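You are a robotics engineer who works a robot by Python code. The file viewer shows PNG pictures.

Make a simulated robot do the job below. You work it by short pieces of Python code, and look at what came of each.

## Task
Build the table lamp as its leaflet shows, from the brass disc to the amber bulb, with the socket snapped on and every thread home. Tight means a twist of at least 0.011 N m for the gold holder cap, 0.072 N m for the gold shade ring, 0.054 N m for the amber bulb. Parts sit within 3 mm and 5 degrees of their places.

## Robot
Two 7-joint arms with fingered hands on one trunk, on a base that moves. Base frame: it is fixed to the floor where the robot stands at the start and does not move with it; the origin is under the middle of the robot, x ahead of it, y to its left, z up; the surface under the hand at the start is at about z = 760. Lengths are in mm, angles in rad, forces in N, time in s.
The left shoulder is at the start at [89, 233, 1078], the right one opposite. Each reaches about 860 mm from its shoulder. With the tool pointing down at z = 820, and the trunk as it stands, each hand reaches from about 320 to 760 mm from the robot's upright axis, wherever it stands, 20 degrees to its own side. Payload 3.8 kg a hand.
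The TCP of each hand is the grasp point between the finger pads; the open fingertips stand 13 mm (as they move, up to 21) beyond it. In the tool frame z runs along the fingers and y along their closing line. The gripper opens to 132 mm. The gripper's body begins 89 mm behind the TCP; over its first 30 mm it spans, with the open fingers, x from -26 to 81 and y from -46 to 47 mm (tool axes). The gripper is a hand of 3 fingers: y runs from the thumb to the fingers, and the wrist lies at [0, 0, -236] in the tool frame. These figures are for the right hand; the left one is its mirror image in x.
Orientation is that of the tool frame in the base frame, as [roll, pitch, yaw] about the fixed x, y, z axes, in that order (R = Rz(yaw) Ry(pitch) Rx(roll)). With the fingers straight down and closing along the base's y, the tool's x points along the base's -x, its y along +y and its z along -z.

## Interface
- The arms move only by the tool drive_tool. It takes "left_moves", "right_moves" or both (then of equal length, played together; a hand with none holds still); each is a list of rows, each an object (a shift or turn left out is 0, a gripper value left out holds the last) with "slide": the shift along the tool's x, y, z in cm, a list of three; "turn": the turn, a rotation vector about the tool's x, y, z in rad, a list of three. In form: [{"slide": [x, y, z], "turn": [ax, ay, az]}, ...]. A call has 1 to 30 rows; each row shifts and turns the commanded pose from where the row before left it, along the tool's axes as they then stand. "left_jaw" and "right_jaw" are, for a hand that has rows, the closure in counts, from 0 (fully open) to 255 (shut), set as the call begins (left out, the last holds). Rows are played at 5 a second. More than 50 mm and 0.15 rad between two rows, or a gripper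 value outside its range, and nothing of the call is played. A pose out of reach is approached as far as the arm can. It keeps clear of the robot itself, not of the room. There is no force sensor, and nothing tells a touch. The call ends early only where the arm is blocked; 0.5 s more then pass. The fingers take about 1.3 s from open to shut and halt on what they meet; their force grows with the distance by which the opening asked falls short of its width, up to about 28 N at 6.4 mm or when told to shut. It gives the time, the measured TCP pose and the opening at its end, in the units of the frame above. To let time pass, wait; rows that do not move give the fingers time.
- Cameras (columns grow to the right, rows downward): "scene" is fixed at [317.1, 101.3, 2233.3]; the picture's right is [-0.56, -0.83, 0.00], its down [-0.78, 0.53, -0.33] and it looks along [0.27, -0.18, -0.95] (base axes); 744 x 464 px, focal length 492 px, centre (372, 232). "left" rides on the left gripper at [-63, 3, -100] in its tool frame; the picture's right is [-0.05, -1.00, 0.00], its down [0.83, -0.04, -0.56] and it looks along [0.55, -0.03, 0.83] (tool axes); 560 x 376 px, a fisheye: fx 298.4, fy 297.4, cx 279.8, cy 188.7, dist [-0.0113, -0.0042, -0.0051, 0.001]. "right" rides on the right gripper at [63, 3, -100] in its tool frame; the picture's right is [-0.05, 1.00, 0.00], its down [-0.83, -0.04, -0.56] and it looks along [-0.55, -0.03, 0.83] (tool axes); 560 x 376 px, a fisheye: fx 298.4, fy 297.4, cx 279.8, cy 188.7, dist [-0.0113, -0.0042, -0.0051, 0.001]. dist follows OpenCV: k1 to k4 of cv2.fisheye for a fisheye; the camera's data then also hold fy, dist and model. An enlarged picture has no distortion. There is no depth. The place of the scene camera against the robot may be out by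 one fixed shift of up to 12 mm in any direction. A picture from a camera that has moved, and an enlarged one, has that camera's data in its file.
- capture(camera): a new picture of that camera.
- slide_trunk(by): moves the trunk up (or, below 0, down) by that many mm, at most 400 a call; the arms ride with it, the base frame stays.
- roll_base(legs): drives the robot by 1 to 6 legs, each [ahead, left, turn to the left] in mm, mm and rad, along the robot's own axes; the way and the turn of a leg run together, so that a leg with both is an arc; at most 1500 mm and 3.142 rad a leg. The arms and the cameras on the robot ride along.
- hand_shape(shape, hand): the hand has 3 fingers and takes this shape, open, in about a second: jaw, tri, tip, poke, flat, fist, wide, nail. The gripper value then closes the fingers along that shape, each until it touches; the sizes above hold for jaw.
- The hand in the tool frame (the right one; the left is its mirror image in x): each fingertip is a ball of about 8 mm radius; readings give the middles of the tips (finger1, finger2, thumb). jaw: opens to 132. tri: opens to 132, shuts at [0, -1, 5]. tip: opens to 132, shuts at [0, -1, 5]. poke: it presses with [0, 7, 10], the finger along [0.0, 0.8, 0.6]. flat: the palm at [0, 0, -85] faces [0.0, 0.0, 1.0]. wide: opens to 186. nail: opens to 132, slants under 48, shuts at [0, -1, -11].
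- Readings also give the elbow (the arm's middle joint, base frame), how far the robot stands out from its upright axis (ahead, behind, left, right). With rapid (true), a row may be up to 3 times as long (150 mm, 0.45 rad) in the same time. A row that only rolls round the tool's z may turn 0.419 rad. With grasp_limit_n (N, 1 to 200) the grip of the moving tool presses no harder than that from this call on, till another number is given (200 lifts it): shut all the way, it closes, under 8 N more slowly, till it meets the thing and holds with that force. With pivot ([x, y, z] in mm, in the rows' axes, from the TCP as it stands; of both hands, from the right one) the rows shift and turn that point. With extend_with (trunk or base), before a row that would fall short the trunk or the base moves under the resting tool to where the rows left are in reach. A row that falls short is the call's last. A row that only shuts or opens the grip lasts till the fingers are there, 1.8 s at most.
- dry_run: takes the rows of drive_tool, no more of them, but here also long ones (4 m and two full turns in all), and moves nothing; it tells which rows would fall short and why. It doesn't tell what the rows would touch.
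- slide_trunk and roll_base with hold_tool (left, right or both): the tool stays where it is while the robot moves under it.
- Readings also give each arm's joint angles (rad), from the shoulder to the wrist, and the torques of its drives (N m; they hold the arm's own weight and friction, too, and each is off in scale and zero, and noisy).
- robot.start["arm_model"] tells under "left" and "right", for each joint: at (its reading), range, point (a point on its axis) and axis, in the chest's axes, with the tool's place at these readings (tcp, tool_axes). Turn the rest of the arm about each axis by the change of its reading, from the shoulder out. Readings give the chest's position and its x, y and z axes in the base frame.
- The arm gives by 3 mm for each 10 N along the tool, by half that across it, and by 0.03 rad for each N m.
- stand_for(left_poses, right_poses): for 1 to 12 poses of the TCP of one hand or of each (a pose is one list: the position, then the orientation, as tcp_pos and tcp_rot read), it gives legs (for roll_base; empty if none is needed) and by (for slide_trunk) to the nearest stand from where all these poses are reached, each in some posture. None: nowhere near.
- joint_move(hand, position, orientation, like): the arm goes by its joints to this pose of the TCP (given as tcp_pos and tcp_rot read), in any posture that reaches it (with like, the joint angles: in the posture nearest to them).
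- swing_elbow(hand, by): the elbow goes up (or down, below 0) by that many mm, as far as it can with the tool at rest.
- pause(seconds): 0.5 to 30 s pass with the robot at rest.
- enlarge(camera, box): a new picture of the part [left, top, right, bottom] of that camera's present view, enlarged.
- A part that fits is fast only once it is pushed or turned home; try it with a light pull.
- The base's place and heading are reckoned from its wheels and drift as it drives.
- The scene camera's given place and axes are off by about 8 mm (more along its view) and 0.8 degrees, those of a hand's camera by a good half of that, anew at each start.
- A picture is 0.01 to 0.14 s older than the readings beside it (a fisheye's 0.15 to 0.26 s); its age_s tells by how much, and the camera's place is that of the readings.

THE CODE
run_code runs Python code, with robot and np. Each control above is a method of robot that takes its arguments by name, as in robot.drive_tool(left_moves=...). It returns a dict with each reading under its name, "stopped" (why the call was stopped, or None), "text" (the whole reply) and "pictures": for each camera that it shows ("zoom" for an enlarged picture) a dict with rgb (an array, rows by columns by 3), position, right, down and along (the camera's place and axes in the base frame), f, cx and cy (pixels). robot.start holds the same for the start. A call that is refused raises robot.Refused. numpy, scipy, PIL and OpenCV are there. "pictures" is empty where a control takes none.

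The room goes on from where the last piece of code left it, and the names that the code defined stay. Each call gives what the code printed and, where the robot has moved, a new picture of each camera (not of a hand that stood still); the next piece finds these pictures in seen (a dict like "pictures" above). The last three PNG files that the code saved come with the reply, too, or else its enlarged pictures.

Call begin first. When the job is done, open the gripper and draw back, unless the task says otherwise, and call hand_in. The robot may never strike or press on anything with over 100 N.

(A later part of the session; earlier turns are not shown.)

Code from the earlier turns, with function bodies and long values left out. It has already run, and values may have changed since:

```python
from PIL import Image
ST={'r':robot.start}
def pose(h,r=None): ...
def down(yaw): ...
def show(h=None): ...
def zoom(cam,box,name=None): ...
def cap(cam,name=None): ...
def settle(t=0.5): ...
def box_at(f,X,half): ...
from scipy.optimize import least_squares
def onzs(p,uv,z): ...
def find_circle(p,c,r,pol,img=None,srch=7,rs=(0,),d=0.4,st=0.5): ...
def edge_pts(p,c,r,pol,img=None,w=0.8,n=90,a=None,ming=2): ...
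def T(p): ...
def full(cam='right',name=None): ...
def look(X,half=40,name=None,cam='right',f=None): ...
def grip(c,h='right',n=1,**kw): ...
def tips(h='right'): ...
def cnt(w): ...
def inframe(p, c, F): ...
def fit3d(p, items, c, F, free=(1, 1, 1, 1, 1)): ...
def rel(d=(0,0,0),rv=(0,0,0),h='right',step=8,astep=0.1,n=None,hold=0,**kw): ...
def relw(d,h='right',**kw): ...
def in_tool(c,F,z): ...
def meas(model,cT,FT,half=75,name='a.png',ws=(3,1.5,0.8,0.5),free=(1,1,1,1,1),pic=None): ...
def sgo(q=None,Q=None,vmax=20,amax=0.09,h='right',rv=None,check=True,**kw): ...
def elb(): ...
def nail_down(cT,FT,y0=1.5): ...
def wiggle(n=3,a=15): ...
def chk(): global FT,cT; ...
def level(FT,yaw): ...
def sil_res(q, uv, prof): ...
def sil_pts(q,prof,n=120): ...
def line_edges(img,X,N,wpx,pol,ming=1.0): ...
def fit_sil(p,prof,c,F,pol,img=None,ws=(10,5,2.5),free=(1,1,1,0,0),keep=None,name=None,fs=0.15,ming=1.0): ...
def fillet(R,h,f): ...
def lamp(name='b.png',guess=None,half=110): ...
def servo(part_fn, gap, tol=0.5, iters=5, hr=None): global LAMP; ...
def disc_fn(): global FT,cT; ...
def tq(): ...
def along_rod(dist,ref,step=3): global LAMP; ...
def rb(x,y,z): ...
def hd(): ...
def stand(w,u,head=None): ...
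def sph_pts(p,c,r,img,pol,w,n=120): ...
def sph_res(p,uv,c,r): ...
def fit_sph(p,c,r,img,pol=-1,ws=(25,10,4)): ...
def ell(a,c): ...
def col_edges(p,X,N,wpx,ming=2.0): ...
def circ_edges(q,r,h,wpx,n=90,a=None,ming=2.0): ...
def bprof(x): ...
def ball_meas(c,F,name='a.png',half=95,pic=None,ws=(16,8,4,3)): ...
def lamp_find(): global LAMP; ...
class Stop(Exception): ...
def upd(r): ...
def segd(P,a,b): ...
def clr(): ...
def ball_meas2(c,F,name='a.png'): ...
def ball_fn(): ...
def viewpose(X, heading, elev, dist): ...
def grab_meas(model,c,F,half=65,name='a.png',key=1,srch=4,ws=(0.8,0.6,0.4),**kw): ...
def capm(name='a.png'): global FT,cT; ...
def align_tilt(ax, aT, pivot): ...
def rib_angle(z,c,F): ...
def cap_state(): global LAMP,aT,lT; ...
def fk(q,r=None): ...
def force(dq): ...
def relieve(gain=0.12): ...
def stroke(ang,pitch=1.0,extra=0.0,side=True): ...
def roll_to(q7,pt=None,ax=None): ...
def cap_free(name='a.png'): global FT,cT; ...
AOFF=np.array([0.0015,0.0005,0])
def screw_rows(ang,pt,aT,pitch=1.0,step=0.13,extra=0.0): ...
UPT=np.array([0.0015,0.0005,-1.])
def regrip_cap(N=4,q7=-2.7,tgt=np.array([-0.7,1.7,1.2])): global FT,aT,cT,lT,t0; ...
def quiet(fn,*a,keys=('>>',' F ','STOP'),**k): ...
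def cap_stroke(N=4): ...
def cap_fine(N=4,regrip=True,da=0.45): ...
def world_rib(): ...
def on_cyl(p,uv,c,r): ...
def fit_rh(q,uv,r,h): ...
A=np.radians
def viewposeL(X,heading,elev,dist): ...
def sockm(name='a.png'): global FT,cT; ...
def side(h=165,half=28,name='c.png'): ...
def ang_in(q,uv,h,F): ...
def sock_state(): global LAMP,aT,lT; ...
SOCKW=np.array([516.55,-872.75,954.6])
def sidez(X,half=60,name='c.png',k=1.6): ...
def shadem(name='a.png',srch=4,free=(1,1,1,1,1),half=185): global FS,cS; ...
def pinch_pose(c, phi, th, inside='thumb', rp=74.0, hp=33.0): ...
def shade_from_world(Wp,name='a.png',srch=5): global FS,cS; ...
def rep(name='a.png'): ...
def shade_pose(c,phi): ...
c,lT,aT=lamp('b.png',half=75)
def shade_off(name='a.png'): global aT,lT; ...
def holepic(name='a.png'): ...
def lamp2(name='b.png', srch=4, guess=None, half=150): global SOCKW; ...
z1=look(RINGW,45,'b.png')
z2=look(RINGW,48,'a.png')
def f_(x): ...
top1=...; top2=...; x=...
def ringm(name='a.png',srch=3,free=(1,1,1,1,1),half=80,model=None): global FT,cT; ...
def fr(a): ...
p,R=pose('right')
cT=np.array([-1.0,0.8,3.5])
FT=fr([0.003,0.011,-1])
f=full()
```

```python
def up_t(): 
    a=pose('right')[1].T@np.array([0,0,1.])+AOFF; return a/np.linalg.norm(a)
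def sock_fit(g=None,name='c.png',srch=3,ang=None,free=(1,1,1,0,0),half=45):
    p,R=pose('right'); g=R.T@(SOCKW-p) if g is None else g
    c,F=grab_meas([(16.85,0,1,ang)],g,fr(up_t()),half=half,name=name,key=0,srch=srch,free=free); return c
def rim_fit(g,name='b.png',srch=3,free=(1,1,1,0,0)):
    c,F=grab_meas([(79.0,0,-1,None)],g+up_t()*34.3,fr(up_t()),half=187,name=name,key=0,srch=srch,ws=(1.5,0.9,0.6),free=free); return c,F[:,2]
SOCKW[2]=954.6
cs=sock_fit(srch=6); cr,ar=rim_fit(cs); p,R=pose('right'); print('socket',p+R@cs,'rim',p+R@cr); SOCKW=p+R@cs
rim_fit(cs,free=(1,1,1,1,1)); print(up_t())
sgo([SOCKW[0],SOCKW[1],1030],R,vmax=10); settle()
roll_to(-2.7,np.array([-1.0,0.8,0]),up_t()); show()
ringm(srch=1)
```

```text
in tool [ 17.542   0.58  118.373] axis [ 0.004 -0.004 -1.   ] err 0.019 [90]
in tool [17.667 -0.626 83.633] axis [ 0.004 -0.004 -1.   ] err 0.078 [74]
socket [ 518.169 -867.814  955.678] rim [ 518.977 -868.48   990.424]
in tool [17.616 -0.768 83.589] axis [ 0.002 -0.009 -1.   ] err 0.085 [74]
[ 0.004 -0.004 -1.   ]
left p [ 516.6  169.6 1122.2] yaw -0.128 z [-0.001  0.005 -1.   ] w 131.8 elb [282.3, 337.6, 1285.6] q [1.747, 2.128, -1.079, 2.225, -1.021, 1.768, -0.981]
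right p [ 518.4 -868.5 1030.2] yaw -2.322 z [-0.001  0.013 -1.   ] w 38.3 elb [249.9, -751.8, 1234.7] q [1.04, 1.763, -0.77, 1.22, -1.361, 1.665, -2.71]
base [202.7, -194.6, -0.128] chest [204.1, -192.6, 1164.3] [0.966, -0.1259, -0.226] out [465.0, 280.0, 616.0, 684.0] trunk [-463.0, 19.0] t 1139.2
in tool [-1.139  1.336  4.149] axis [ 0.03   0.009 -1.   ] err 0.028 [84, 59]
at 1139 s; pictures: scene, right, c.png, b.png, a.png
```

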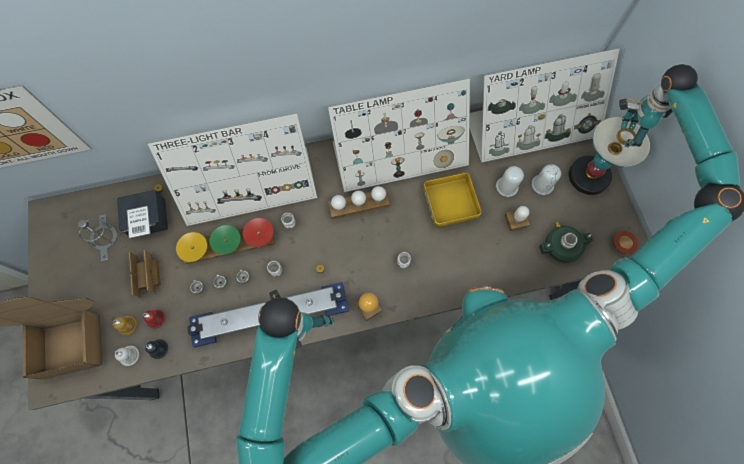

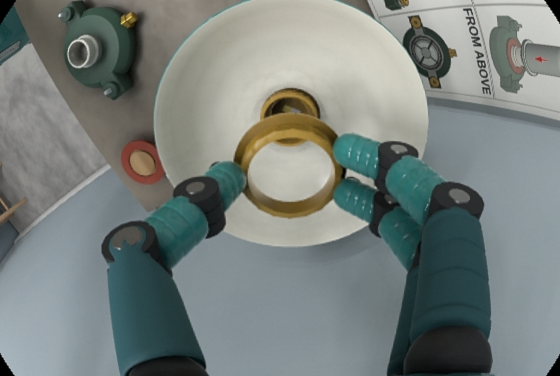

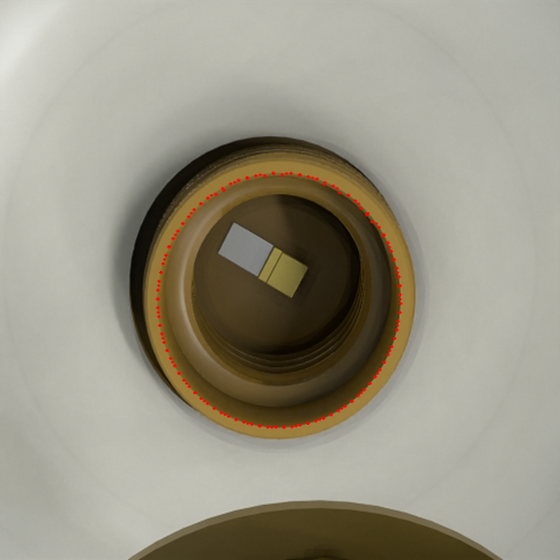

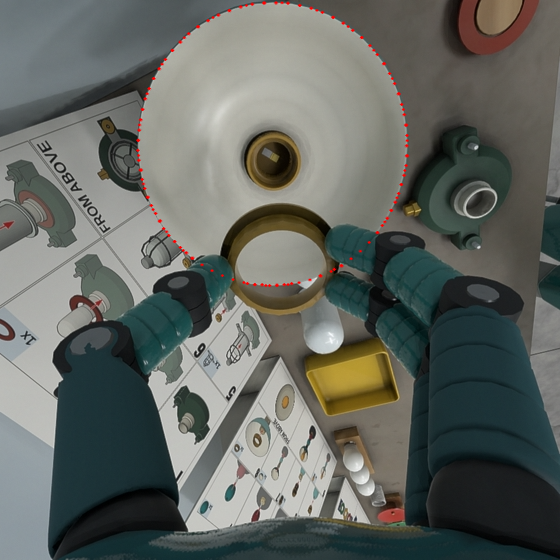

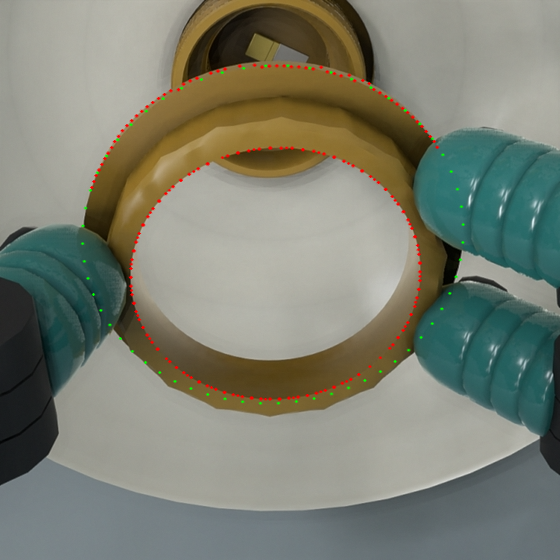

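```python
for z,tp in ((z1,top1),(z2,top2)):
    c,F,e=fit3d(z,[(tp,19.363,0)],x[:3].copy(),np.eye(3),(1,1,1,0,0)); q=inframe(z,c,F)
    a0=np.arctan2(*(np.array(z['position'])-c)[1::-1])
    for r_,h_,aa,pol in ((19.363,-10.7,a0+np.pi+A(np.arange(-50,51,2.)),0),(26.85,-8.9,a0+A(np.arange(-50,51,2.)),0)):
        uv=edge_pts(q,[0,0,h_],r_,pol,w=0.7,a=aa,ming=0.5)
        s=least_squares(lambda h: np.linalg.norm(onzs(q,uv,h[0])[:,:2],axis=1)-r_,[h_],loss='cauchy',f_scale=0.1); print(r_,s.x,len(uv),np.median(abs(s.fun)))
q=inframe(T(ST['z']),cT,FT)
for r_,h_,aa,pol in ((19.363,-10.7,np.pi+A(np.arange(-50,51,2.)),-1),(26.85,-10.7,A(np.r_[-65:-42,42:65]),1)):
    uv=edge_pts(q,[0,0,h_],r_,pol,w=1,a=aa,ming=0.5)
    s=least_squares(lambda h: np.linalg.norm(onzs(q,uv,h[0])[:,:2],axis=1)-r_,[h_],loss='cauchy',f_scale=0.1); print('now',r_,s.x,len(uv),np.median(abs(s.fun)))
```

```text
19.363 [-9.251] 51 0.028677045353763475
26.85 [-8.929] 51 0.008924141529053742
19.363 [-10.719] 51 0.11054549432944327
26.85 [-8.951] 51 0.024434437706688072
now 19.363 [-9.894] 51 0.011991728951116443
now 26.85 [-8.986] 46 0.03835843135050432
at 1139 s; pictures: none, as the robot has not moved
```

```python
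RIMOFF=np.array([-0.8,0.67,-34.7])
def sock_by_rim(name='b.png'):
    p,R=pose('right'); g=R.T@(SOCKW-RIMOFF-p)
    c,F=grab_meas([(79.0,0,-1,None)],g,fr(up_t()),half=187,name=name,key=0,srch=4,ws=(1.5,0.9,0.6),free=(1,1,1,0,0))
    return c+R.T@RIMOFF
def ring_off():
    global lT,aT
    e,ax=ringm(srch=1); e=cT-10.9*ax; aT=up_t(); lT=sock_by_rim(); d=lT-e; lat=d-aT*(d@aT); p,R=pose('right')
    print('   lat',lat,'gap %.2f'%(-d@aT),'tilt',np.cross(ax,aT),'sock',p+R@lT); return lat,-d@aT,ax,e
lat,g,ax,e=ring_off()
align_tilt(ax,aT,e)
lat,g,ax,e=ring_off()
rel(lat-aT*(g-25),step=5); settle(); lat,g,ax,e=ring_off()
rel(lat-aT*(g-8),step=4); settle(); lat,g,ax,e=ring_off()
cs=sock_fit(lT,ang=A(np.arange(100,261,2.)),srch=1.5,free=(1,1,0,0,0),half=60); print(cs-lT); t0=tq()
```

```text
in tool [-1.108  1.353  4.062] axis [ 0.031  0.007 -0.999] err 0.029 [85, 60]
in tool [-0.71   3.334 40.601] axis [ 0.01  -0.009 -1.   ] err 0.079 [73]
   lat [1.001 0.804 0.003] gap 60.35 tilt [-0.016  0.02  -0.   ] sock [ 519.518 -870.09   954.865]
in tool [-1.121  1.337  4.142] axis [ 0.031  0.007 -0.999] err 0.028 [85, 54]
in tool [-1.566  3.026 40.11 ] axis [ 0.027  0.01  -1.   ] err 0.075 [74]
   lat [0.585 0.993 0.026] gap 59.75 tilt [0.003 0.004 0.   ] sock [ 519.542 -870.235  954.994]
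in tool [-1.186  1.349  4.13 ] axis [ 0.007  0.007 -1.   ] err 0.022 [88, 58]
in tool [-0.459  2.73   6.112] axis [ 0.027  0.008 -1.   ] err 0.065 [75]
   lat [0.553 0.365 0.018] gap 25.75 tilt [ 0.001 -0.021 -0.   ] sock [ 519.029 -869.74   955.699]
in tool [-1.262  1.323  4.299] axis [ 0.008  0.007 -1.   ] err 0.024 [88, 60]
in tool [ -0.54    2.738 -13.501] axis [ 0.027  0.008 -1.   ] err 0.098 [68]
   lat [0.022 0.23  0.002] gap 5.98 tilt [ 0.001 -0.019 -0.   ] sock [ 518.923 -870.777  953.402]
in tool [-3.111 -0.132 21.12 ] axis [ 0.027  0.008 -1.   ] err 0.087 [66]
[-1.615 -1.564 -0.057]
at 1145 s; pictures: scene, right, a.png, b.png, c.png
```

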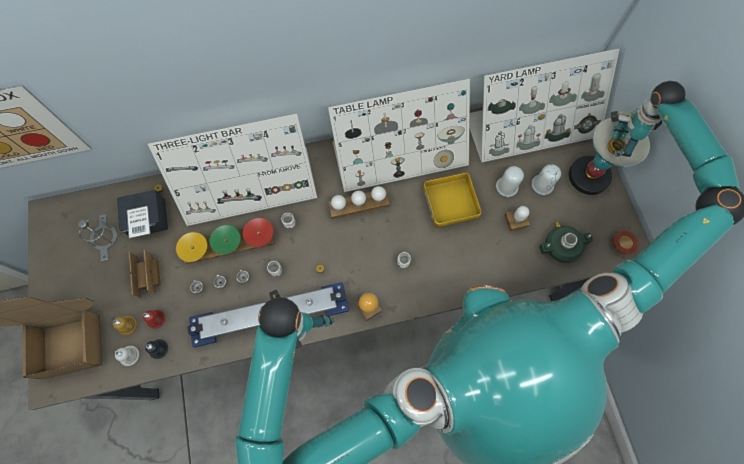

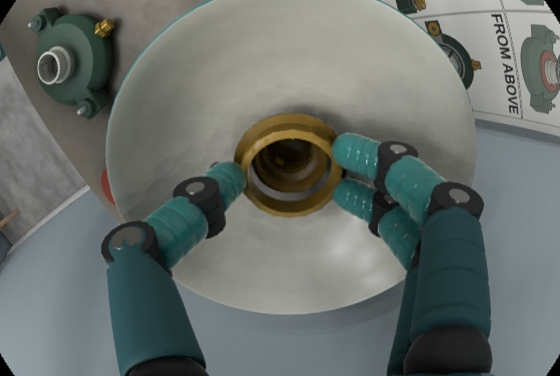

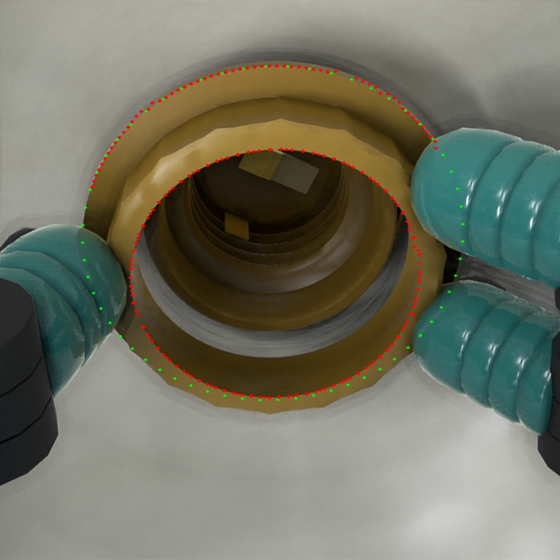

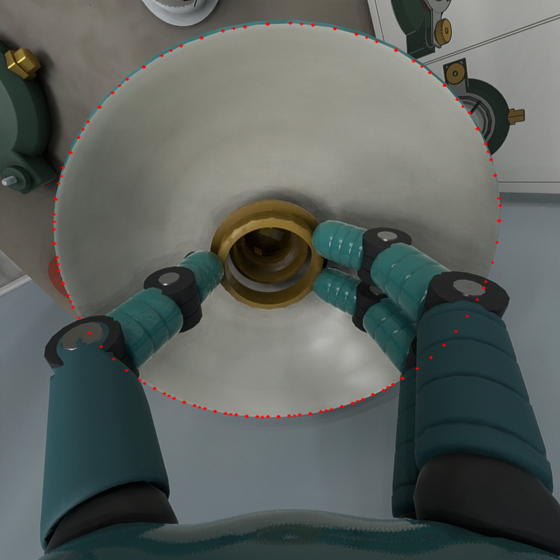

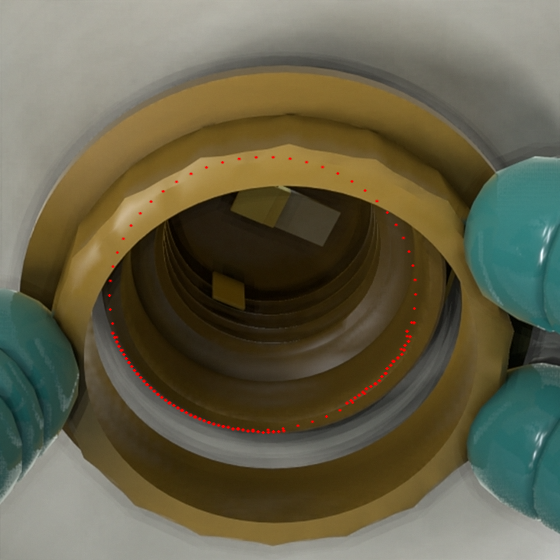

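```python
align_tilt(ax,aT,e)
def sock_edge(name='c.png'):
    c,F=meas([(18.4,0,1,A(np.arange(105,256,2.)))],lT,fr(aT),half=60,name=name,ws=(1.5,0.8,0.5),free=(1,1,0,0,0)); 
    q=inframe(T(ST['z']),c,F); uv=edge_pts(q,[0,0,0],18.4,1,w=0.6,a=A(np.arange(105,256,2.)))
    P_=onzs(q,uv,0)[:,:2]; s=least_squares(lambda x: np.linalg.norm(P_-x[:2],axis=1)-x[2],[0,0,18.4],loss='cauchy',f_scale=0.1)
    print('   edge-rim',c-lT,'free r',s.x); return c
lat,g,ax,e=ring_off(); cs=sock_edge()
```

```text
in tool [-1.233  1.343  4.226] axis [ 0.008  0.006 -1.   ] err 0.022 [86, 56]
in tool [ -1.45    1.851 -13.22 ] axis [ 0.007  0.009 -1.   ] err 0.040 [68]
   lat [-0.348 -0.708 -0.009] gap 6.35 tilt [0.003 0.    0.   ] sock [ 518.922 -869.733  954.227]
in tool [-2.346  0.36  21.462] axis [ 0.007  0.009 -1.   ] err 0.144 [76]
   edge-rim [-0.63  -0.151 -0.006] free r [ 0.728 -0.102 19.017]
at 1146 s; pictures: scene, a.png, b.png, c.png
```

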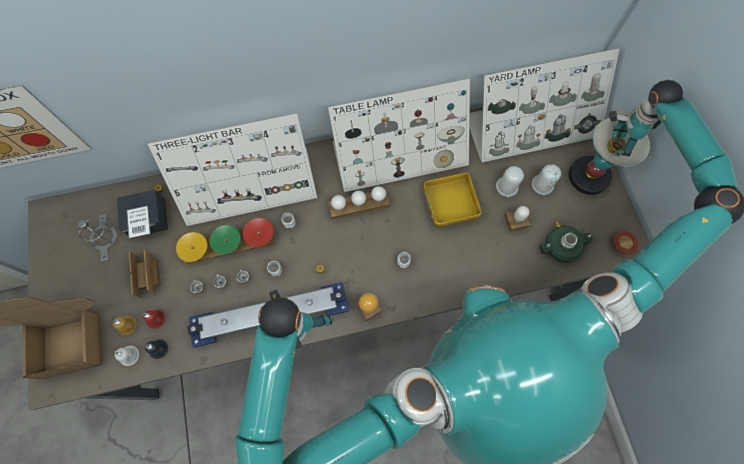

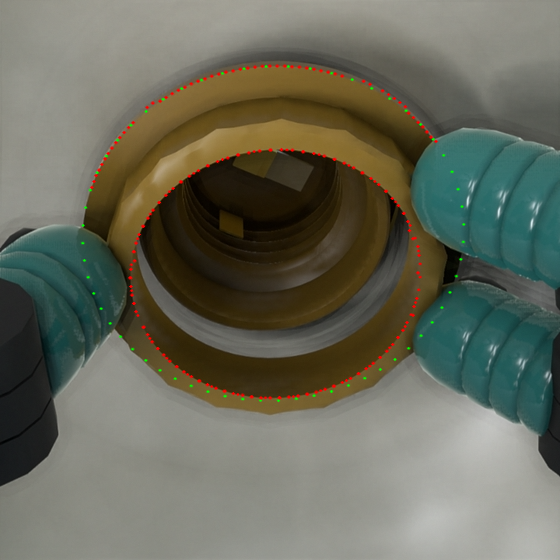

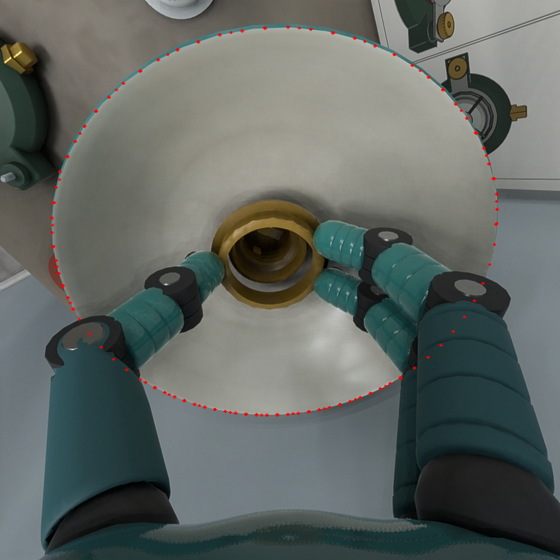

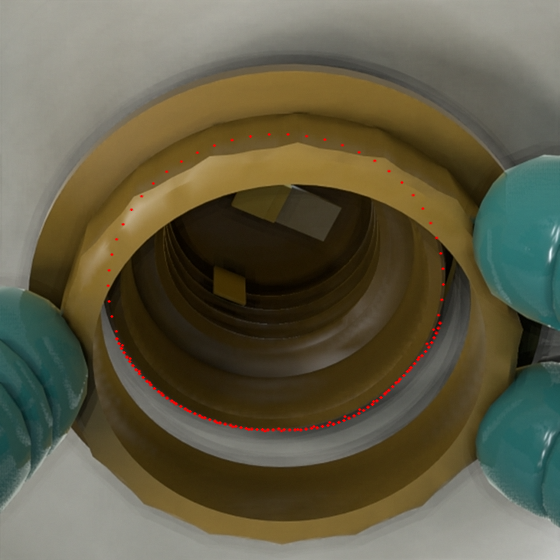

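```python
t0=tq()
def rstep(dz,gain=0.7):
    global lat,g,ax,e
    rel(lat*gain-aT*dz,step=1.5); settle(); lat,g,ax,e=ring_off(); print('   F',force(tq()-t0),'z',pose('right')[0][2])
rstep(3.5); rstep(2); rstep(1.5); rstep(1.5)
```

```text
in tool [-1.235  1.343  4.257] axis [ 0.007  0.006 -1.   ] err 0.026 [89, 58]
in tool [ -1.38    2.801 -17.309] axis [ 0.007  0.005 -1.   ] err 0.088 [67]
   lat [-0.318  0.335 -0.001] gap 2.23 tilt [-0.001 -0.001 -0.   ] sock [ 520.875 -869.573  953.413]
   F (array([-0.066,  0.028, -0.19 ]), np.float64(0.0)) z 970.8
in tool [-1.088  0.907  5.105] axis [-0.017 -0.028 -0.999] err 0.022 [89, 57]
in tool [ -0.874   2.417 -18.126] axis [ 0.006  0.006 -1.   ] err 0.049 [66]
   lat [-0.196 -0.027 -0.001] gap 0.57 tilt [ 0.034 -0.023  0.   ] sock [ 519.132 -869.616  954.235]
   F (array([-1.27 , -0.834, -0.798]), np.float64(-0.010000000000000009)) z 970.8
in tool [-1.142  1.102  5.312] axis [ 0.004  0.001 -1.   ] err 0.024 [89, 55]
in tool [ -1.399   2.469 -18.662] axis [ 0.006  0.004 -1.   ] err 0.089 [67]
   lat [-0.444  0.216 -0.002] gap -0.18 tilt [ 0.003 -0.002  0.   ] sock [ 518.935 -870.361  953.263]
   F (array([-0.887, -0.276, -2.515]), np.float64(-0.020000000000000018)) z 969.3
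in tool [-1.035  1.099  5.066] axis [ 0.003  0.002 -1.   ] err 0.029 [89, 57]
in tool [ -1.428   2.411 -19.258] axis [ 0.006  0.004 -1.   ] err 0.042 [65]
   lat [-0.591  0.165 -0.003] gap -0.53 tilt [ 0.002 -0.003  0.   ] sock [ 518.769 -870.442  953.659]
   F (array([-1.128, -1.265, -4.229]), np.float64(-0.010000000000000009)) z 969.1
at 1151 s; pictures: scene, right, a.png, b.png
```

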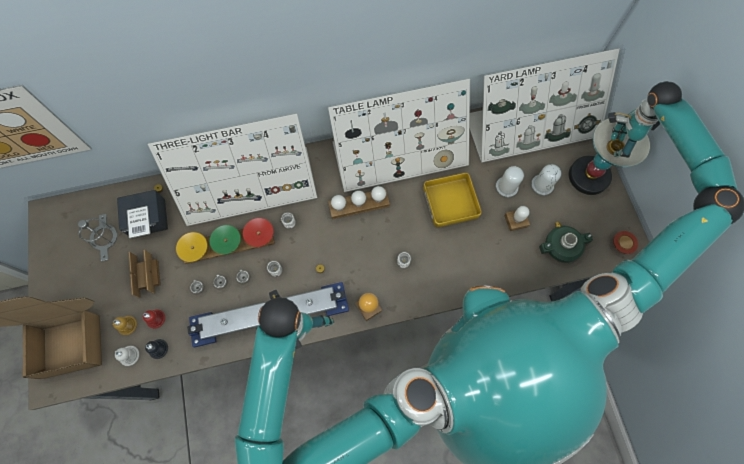

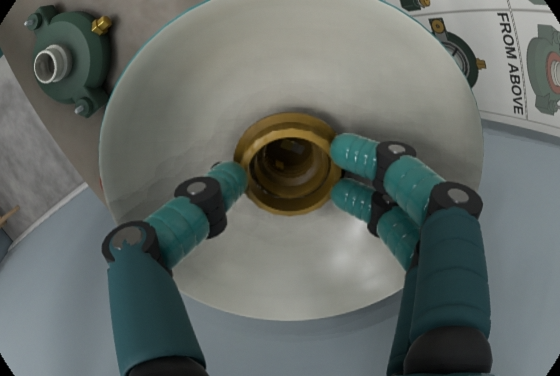

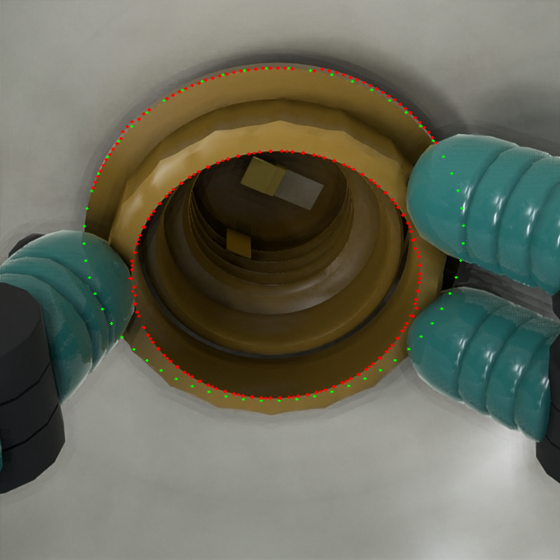

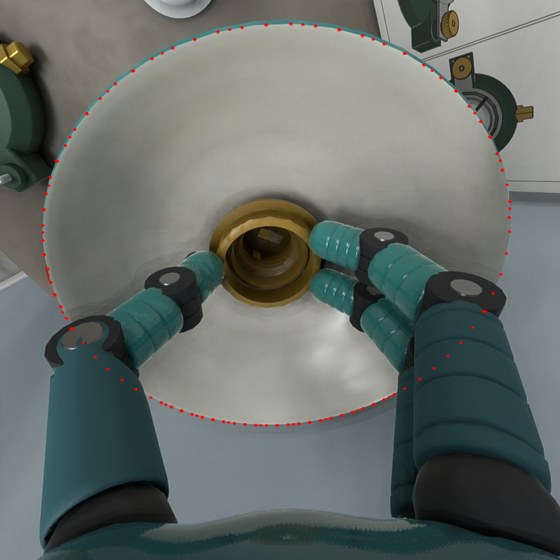

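```python
grip(255,n=1,grasp_limit_n=9)
def rturn(ang,pitch=2.0,extra=0.0):
    global lat,g,ax,e
    stroke(ang,pitch,extra); lat,g,ax,e=ring_off(); print('   q7',ST['r']['right_joint angles'][6],'F',force(tq()-t0),'z',pose('right')[0][2],tips()[:,1])
for k in range(3): rturn(0.8)
```

```text
in tool [-0.584  0.977  4.345] axis [-0.012 -0.002 -1.   ] err 0.121 [90, 62]
in tool [ -0.571   1.925 -19.487] axis [ 0.006 -0.001 -1.   ] err 0.055 [59]
   lat [-1.073  0.286 -0.007] gap -0.03 tilt [ 0.001 -0.018  0.   ] sock [ 517.385 -869.104  953.881]
   q7 -1.904 F (array([-1.368, -0.925, -3.323]), np.float64(0.009999999999999981)) z 969.1 [ 25.2  26.7 -27.4]
in tool [-0.51   1.063  4.253] axis [-0.002 -0.013 -1.   ] err 0.122 [90, 62]
in tool [  0.102   1.315 -19.494] axis [ 0.014 -0.    -1.   ] err 0.076 [64]
   lat [-0.901  0.216 -0.013] gap 0.05 tilt [ 0.013 -0.017  0.   ] sock [ 517.356 -869.463  955.592]
   q7 -1.087 F (array([ 0.782,  1.801, -3.005]), np.float64(0.009999999999999981)) z 970.8 [ 26.7  26.7 -27.4]
in tool [-0.57   1.37   4.343] axis [-0.002  0.005 -1.   ] err 0.107 [90, 64]
in tool [ -0.132   0.807 -19.894] axis [ 0.015  0.007 -1.   ] err 0.060 [53]
   lat [-0.735  0.066 -0.011] gap -0.43 tilt [ 0.002 -0.017 -0.   ] sock [ 517.129 -868.51   954.295]
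   q7 -0.283 F (array([ 2.24 ,  0.994, -3.844]), np.float64(0.01999999999999999)) z 969.1 [ 26.7  26.7 -27.4]
at 1158 s; pictures: scene, right, a.png, b.png
```

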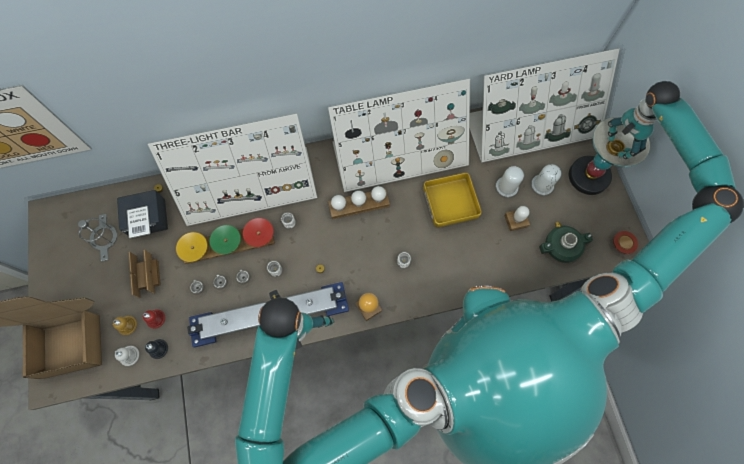

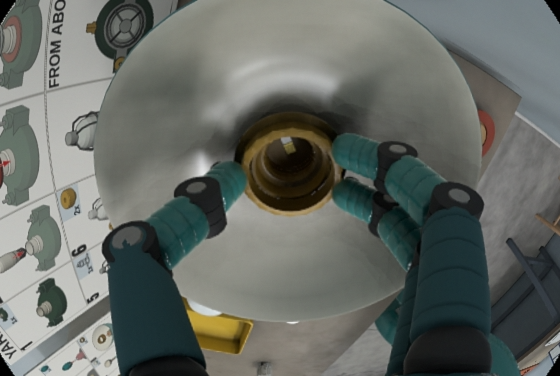

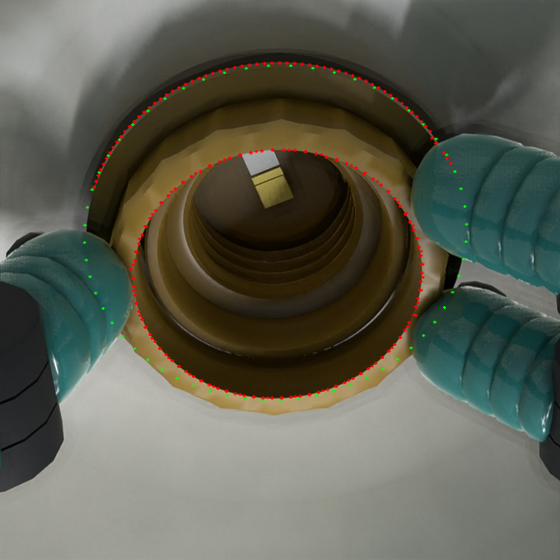

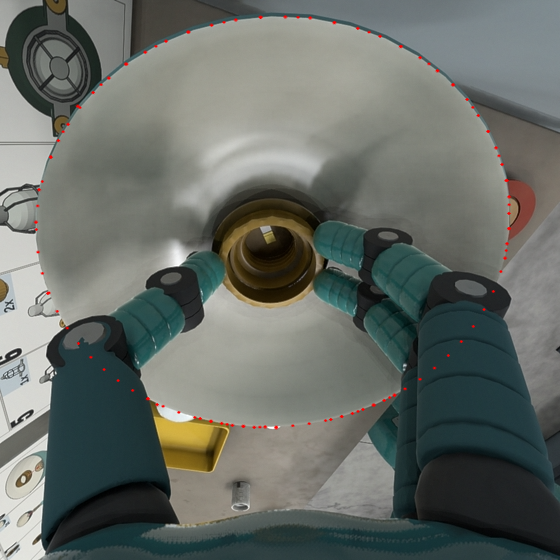

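```python
def ring_off():
    global lT,aT,cT,FT
    aT=up_t(); FT=fr(aT)
    cT,FT=grab_meas([(19.36,0,0,None)],cT,FT,half=80,name='a.png',key=0,srch=1.5,free=(1,1,1,0,0)); ax=aT
    e=cT-10.9*ax; lT=sock_by_rim(); d=lT-e; lat=d-aT*(d@aT); p,R=pose('right')
    print('   lat',lat,'gap %.2f'%(-d@aT),'sock',p+R@lT); return lat,-d@aT,ax,e
lat,g,ax,e=ring_off()
for k in range(3): rturn(1.03)
```

```text
in tool [-1.136  1.374  5.32 ] axis [ 0.015  0.007 -1.   ] err 0.018 [90]
in tool [ -0.132   0.803 -19.899] axis [ 0.015  0.007 -1.   ] err 0.058 [53]
   lat [0.005 0.076 0.001] gap -1.43 sock [ 517.134 -868.51   954.3  ]
in tool [-0.968  1.238  5.82 ] axis [ 0.014  0.007 -1.   ] err 0.023 [90]
in tool [ -1.188   0.385 -20.1  ] axis [ 0.014  0.007 -1.   ] err 0.072 [48]
   lat [-0.194 -0.036 -0.003] gap -2.11 sock [ 516.721 -867.477  953.985]
   q7 0.73 F (array([ 2.325,  0.434, -1.352]), np.float64(0.0)) z 968.6 [ 26.7  26.7 -27.4]
in tool [-0.926  1.379  6.026] axis [ 0.017  0.013 -1.   ] err 0.030 [90]
in tool [ -1.822   2.081 -21.339] axis [ 0.017  0.013 -1.   ] err 0.124 [40]
   lat [-0.299  0.564  0.002] gap -3.55 sock [ 519.168 -868.481  955.432]
   q7 1.747 F (array([ 1.119, -2.311, -3.246]), np.float64(0.009999999999999981)) z 968.8 [ 26.7  26.7 -27.4]
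in tool [-0.925  1.379  6.266] axis [ 0.014  0.016 -1.   ] err 0.019 [90]
in tool [ -1.708   2.647 -20.119] axis [ 0.014  0.016 -1.   ] err 0.064 [58]
   lat [-0.413  0.087 -0.005] gap -2.59 sock [ 518.408 -870.006  954.234]
   q7 2.784 F (array([-1.693, -2.011, -2.869]), np.float64(0.0)) z 968.8 [ 26.7  26.7 -27.4]
at 1166 s; pictures: scene, right, a.png, b.png
```

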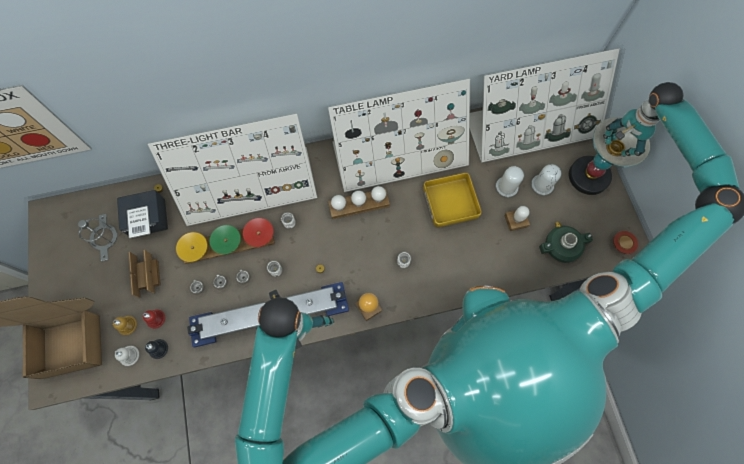

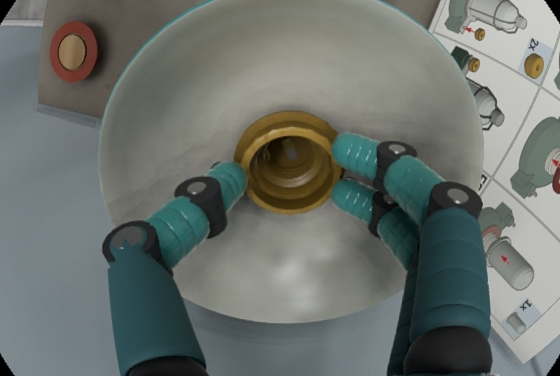

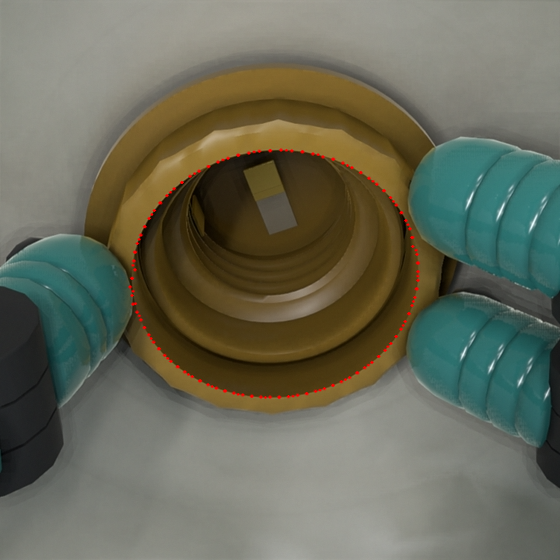

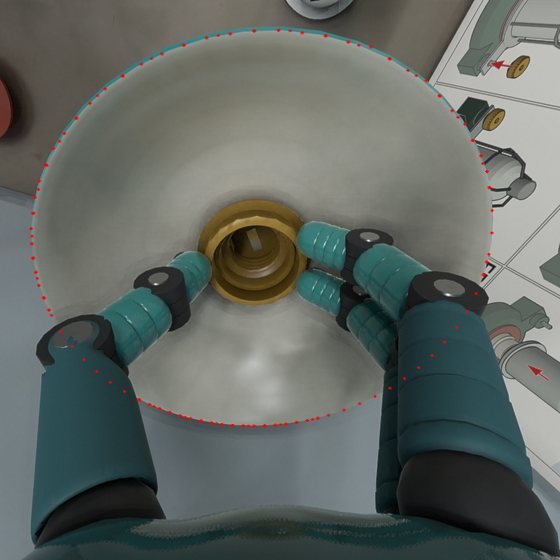

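```python
def regrip_ring(q7=-2.7,N=9,zt=4.0):
    global cT,t0,lat,g,ax,e
    grip(cnt(56),n=2); settle()
    rel(aT*3,step=3); cT=cT-aT*3
    roll_to(q7,lT,aT)
    cT=np.array([-1.0,1.2,cT[2]])
    cT,F_=grab_meas([(19.36,0,0,None)],cT,fr(up_t()),half=80,name='a.png',key=0,srch=5,free=(1,1,1,0,0))
    for k in range(3):
        lat,g,ax,e=ring_off(); d=cT-np.array([-0.9,1.2,zt])
        if np.linalg.norm(d[:2])<0.7 and abs(d[2])<0.6: break
        rel(d*[0.8,0.8,1],step=2,hold=1); settle(); cT=cT-d
    t0=tq()
    grip(cnt(46),n=1,grasp_limit_n=N); grip(255,n=2,grasp_limit_n=N); settle(); print(tips(),force(tq()-t0))
    lat,g,ax,e=ring_off()
regrip_ring()
for k in range(4): rturn(1.375,2.5)
```

```text
in tool [-0.379  1.963  8.228] axis [ 0.012  0.018 -1.   ] err 0.019 [90]
in tool [-0.37   1.981  8.183] axis [ 0.012  0.018 -1.   ] err 0.019 [90]
in tool [ -0.424   3.608 -18.072] axis [ 0.012  0.018 -1.   ] err 0.079 [67]
   lat [-0.39   0.128 -0.003] gap -2.48 sock [ 518.269 -870.138  955.326]
in tool [-0.187  0.706  4.927] axis [ 0.012  0.018 -1.   ] err 0.016 [90]
in tool [ -0.258   2.307 -21.293] axis [ 0.012  0.018 -1.   ] err 0.087 [67]
   lat [-0.409  0.102 -0.003] gap -2.44 sock [ 518.666 -869.414  954.526]
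in tool [-1.189  0.949  3.861] axis [ 0.012  0.018 -1.   ] err 0.019 [90]
in tool [ -1.239   2.524 -22.389] axis [ 0.012  0.018 -1.   ] err 0.099 [64]
   lat [-0.388  0.076 -0.003] gap -2.47 sock [ 518.928 -870.172  954.015]
[[ 12.5  27.1   4.9]
 [-11.5  27.8   4.7]
 [ -0.8 -29.8   4.1]] (array([ 1.238, -1.456,  0.225]), np.float64(-0.009999999999999981))
in tool [-1.227  1.491  3.841] axis [ 0.012  0.018 -1.   ] err 0.029 [90]
in tool [ -1.268   3.001 -22.443] axis [ 0.012  0.018 -1.   ] err 0.073 [61]
   lat [-0.38   0.01  -0.005] gap -2.50 sock [ 518.954 -870.221  953.977]
in tool [-1.075  2.056  3.548] axis [ 0.016  0.021 -1.   ] err 0.023 [90]
in tool [  0.338   2.932 -23.343] axis [ 0.016  0.021 -1.   ] err 0.055 [66]
   lat [-0.013  0.184  0.004] gap -3.12 sock [ 516.985 -870.898  954.401]
   q7 -1.29 F (array([-1.745,  1.814, -3.078]), np.float64(0.03)) z 965.7 [ 27.1  27.8 -28.9]
in tool [-0.922  2.201  3.59 ] axis [ 0.012  0.03  -0.999] err 0.026 [90]
in tool [ -0.254   2.071 -23.864] axis [ 0.012  0.03  -0.999] err 0.062 [49]
   lat [0.042 0.05  0.002] gap -3.64 sock [ 517.715 -868.954  954.91 ]
   q7 0.059 F (array([ 2.836,  2.852, -4.158]), np.float64(0.020000000000000018)) z 965.7 [ 27.1  27.8 -28.9]
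in tool [-1.124  1.994  2.994] axis [ 0.008  0.029 -1.   ] err 0.016 [90]
in tool [ -2.11    2.114 -24.987] axis [ 0.008  0.029 -1.   ] err 0.042 [57]
   lat [-0.268 -0.155 -0.007] gap -4.17 sock [ 518.894 -868.449  954.322]
   q7 1.405 F (array([ 0.621,  0.303, -4.015]), np.float64(0.0)) z 964.0 [ 27.1  27.9 -28.9]
in tool [-1.095  2.037  2.744] axis [ 0.014  0.031 -0.999] err 0.015 [90]
in tool [ -1.861   3.721 -25.759] axis [ 0.014  0.031 -0.999] err 0.050 [54]
   lat [-0.44   0.029 -0.005] gap -4.73 sock [ 519.477 -869.864  954.334]
   q7 2.8 F (array([-1.024, -1.072, -5.128]), np.float64(0.03)) z 963.2 [ 27.1  28.  -28.9]
at 1194 s; pictures: scene, right, a.png, b.png
```

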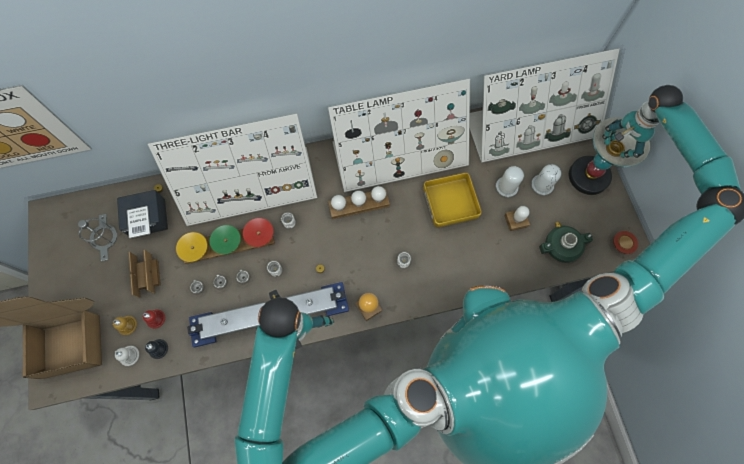

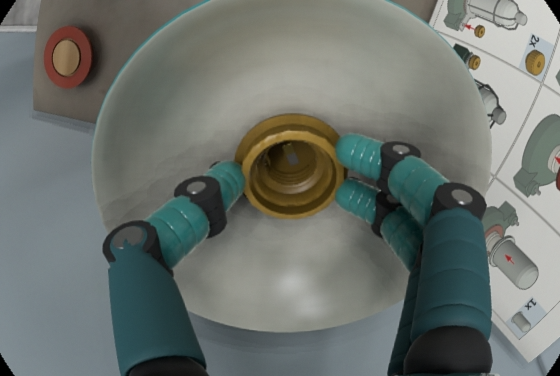

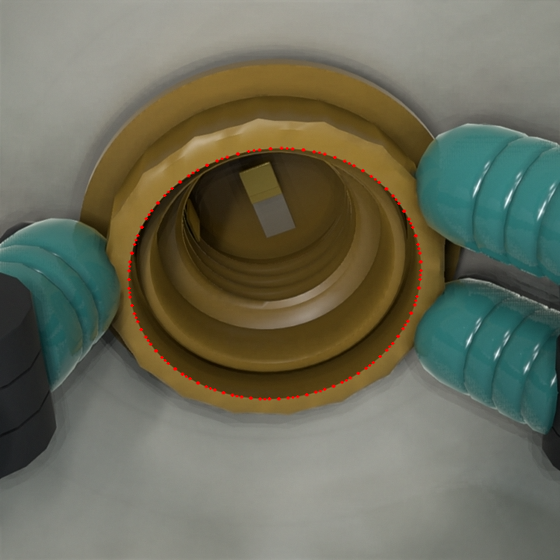

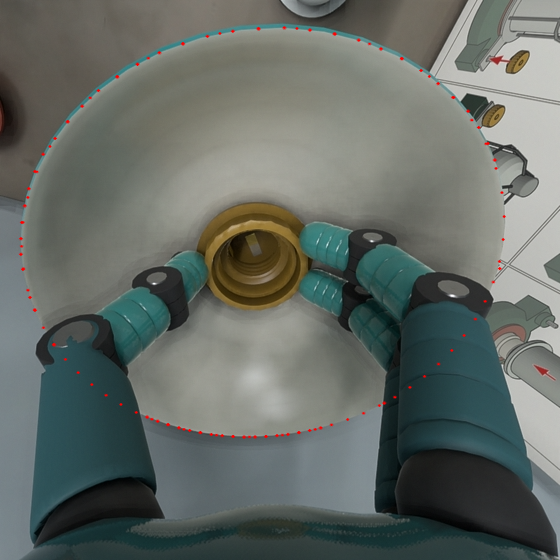

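```python
grip(cnt(56),n=2); settle(); rel(aT*2,step=2); cT=cT-aT*2
align_tilt(UPT,up_t(),cT); lat,g,ax,e=ring_off()
regrip_ring(zt=4.2)
for k in range(4): rturn(1.375,1.8)
```

```text
in tool [0.862 2.002 3.626] axis [ 0.     0.007 -1.   ] err 0.019 [90]
in tool [  0.332   0.931 -24.788] axis [ 0.     0.007 -1.   ] err 0.110 [63]
   lat [ 0.2   -2.037 -0.014] gap -4.61 sock [ 516.957 -869.452  955.094]
in tool [2.569 2.441 6.356] axis [-0.006  0.005 -1.   ] err 0.021 [90]
in tool [2.579 2.454 6.333] axis [-0.006  0.005 -1.   ] err 0.022 [90]
in tool [  1.088   1.896 -22.137] axis [-0.006  0.005 -1.   ] err 0.095 [65]
   lat [-1.312 -1.727 -0.   ] gap -4.67 sock [ 517.375 -870.034  953.336]
in tool [-1.059  1.998  4.11 ] axis [-0.006  0.006 -1.   ] err 0.018 [90]
in tool [ -2.525   1.379 -24.436] axis [-0.006  0.006 -1.   ] err 0.082 [62]
   lat [-1.29  -1.817 -0.003] gap -4.75 sock [ 516.607 -868.078  954.463]
in tool [-1.33   0.997  4.079] axis [-0.006  0.006 -1.   ] err 0.017 [90]
in tool [ -2.834   0.503 -24.472] axis [-0.006  0.006 -1.   ] err 0.046 [64]
   lat [-1.327 -1.692 -0.002] gap -4.76 sock [ 516.957 -868.701  954.396]
[[ 12.1  26.2   5.2]
 [-12.5  28.    5.2]
 [ -0.1 -29.    3.9]] (array([ 1.871, -1.325,  1.452]), np.float64(0.0))
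in tool [-1.326  1.086  3.872] axis [-0.006  0.006 -1.   ] err 0.021 [90]
in tool [ -2.842   0.547 -24.623] axis [-0.006  0.006 -1.   ] err 0.070 [64]
   lat [-1.34  -1.736 -0.002] gap -4.70 sock [ 516.984 -868.736  954.547]
in tool [-0.707  0.64   4.651] axis [-0.007 -0.006 -1.   ] err 0.033 [90]
in tool [ -1.988   1.292 -24.503] axis [-0.007 -0.006 -1.   ] err 0.060 [63]
   lat [-2.073  0.702  0.009] gap -5.36 sock [ 515.51  -869.314  954.209]
   q7 -1.328 F (array([-5.43 , -0.786,  1.712]), np.float64(0.03)) z 964.4 [ 25.7  28.  -29. ]
in tool [-1.79   0.57   5.193] axis [-0.005 -0.009 -1.   ] err 0.021 [90]
in tool [ -1.619   1.285 -24.465] axis [-0.005 -0.009 -1.   ] err 0.057 [49]
   lat [ 0.016  1.988 -0.018] gap -5.85 sock [ 515.906 -867.312  954.361]
   q7 0.049 F (array([-3.089, -2.322,  1.927]), np.float64(0.03)) z 964.6 [ 24.7  28.  -29. ]
in tool [-1.899  2.411  2.861] axis [-0.003 -0.01  -1.   ] err 0.177 [79]
in tool [ -2.208   2.499 -22.315] axis [-0.003 -0.01  -1.   ] err 0.060 [59]
   lat [ 0.706  0.887 -0.011] gap -1.38 sock [ 516.743 -867.584  953.096]
   q7 1.429 F (array([-0.791, -3.999, -2.229]), np.float64(0.010000000000000009)) z 965.5 [ 26.5  29.  -25.2]
in tool [0.474 1.609 1.5  ] axis [ 0.001 -0.008 -1.   ] err 0.173 [87]
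in tool [ -1.946   1.033 -24.004] axis [ 0.001 -0.008 -1.   ] err 0.046 [34]
   lat [-1.689 -1.134  0.008] gap -1.71 sock [ 515.691 -871.018  956.496]
   q7 2.803 F (array([-3.711, -1.247, -3.958]), np.float64(0.01999999999999999)) z 967.2 [ 26.5  27.5 -22.2]
at 1226 s; pictures: scene, right, a.png, b.png
```

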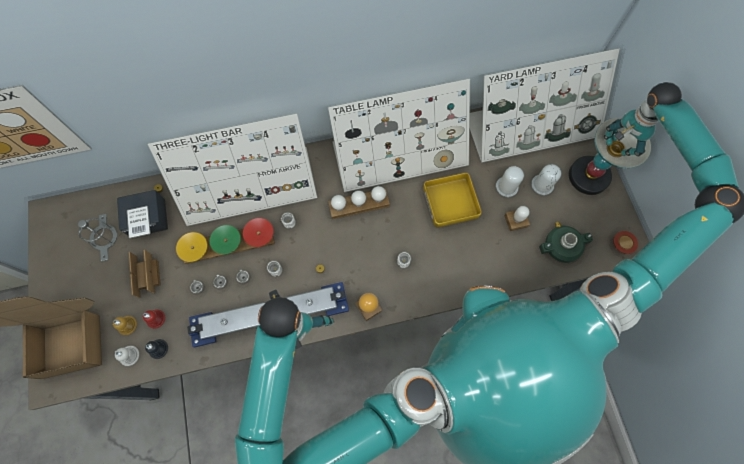

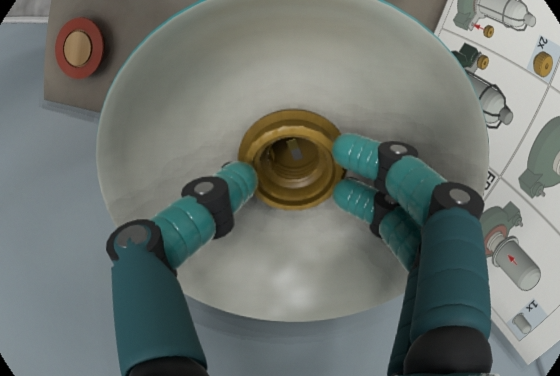

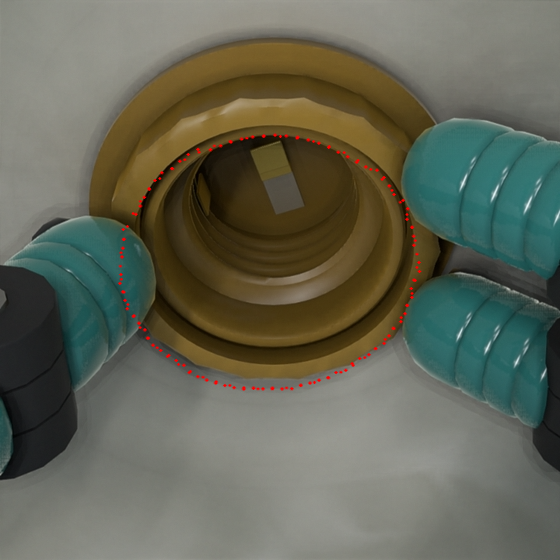

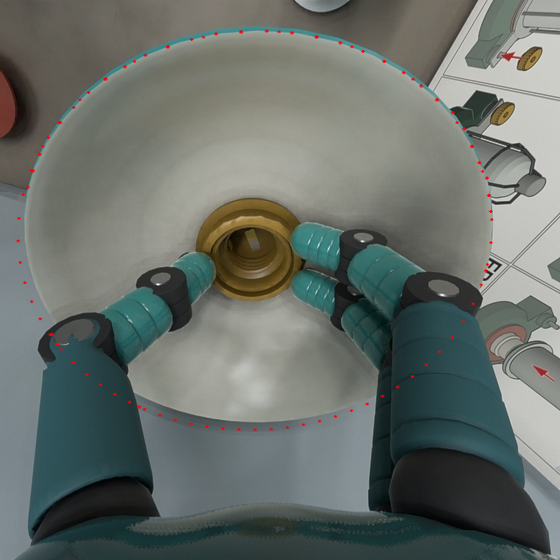

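```python
grip(cnt(56),n=2); settle(); rel(aT*12,step=3); settle()
def ring_now(name='a.png',srch=5,half=70):
    # ring's top, socket's top (concentric) and shade's rim, all in the tool frame
    global lT,aT,cT,FT
    aT=up_t(); FT=fr(aT); p,R=pose('right')
    s=R.T@(SOCKW-p)
    return s
SOCKW=np.array([518.3,-869.3,954.4])
s=ring_now(); print(s)
f=T(cap('right')); z=zoom('right',box_at(f,s,65)); z['tool']=pose('right'); q=T(z)
best=[]
for h in np.arange(1,8,0.5):
    c2,_,sc=find_circle(inframe(q,s,FT),[0,0,h],19.36,1,srch=4,st=0.25,d=0.3); best.append((sc,h,c2))
for b in best: print(b)
Image.fromarray(z['rgb']).resize((1000,1000),Image.BICUBIC).save('a.png')
```

```text
[ 2.618  4.806 21.824]
(np.float64(5.088398058904159), np.float64(1.0), array([-2.5 , -0.75,  1.  ]))
(np.float64(5.329751270319199), np.float64(1.5), array([-2.5 , -0.75,  1.5 ]))
(np.float64(6.174475823916715), np.float64(2.0), array([-2.5 , -0.75,  2.  ]))
(np.float64(6.757462830014952), np.float64(2.5), array([-2.25, -0.75,  2.5 ]))
(np.float64(7.025584370955703), np.float64(3.0), array([-2.  , -0.75,  3.  ]))
(np.float64(7.079337291898116), np.float64(3.5), array([-1.75, -0.75,  3.5 ]))
(np.float64(6.961222406972141), np.float64(4.0), array([-1.5 , -0.75,  4.  ]))
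(np.float64(6.569463509672239), np.float64(4.5), array([-1.25, -0.75,  4.5 ]))
(np.float64(5.747338921940302), np.float64(5.0), array([-1.  , -0.75,  5.  ]))
(np.float64(4.428886065055946), np.float64(5.5), array([-0.75, -0.75,  5.5 ]))
(np.float64(3.0660945236174686), np.float64(6.0), array([ 0.  , -0.25,  6.  ]))
(np.float64(2.785848579714784), np.float64(6.5), array([ 0.5, -0.5,  6.5]))
(np.float64(2.598159192227507), np.float64(7.0), array([ 0.75, -0.5 ,  7.  ]))
(np.float64(2.411727098266637), np.float64(7.5), array([ 1.25, -0.5 ,  7.5 ]))
at 1229 s; pictures: scene, right, a.png
```

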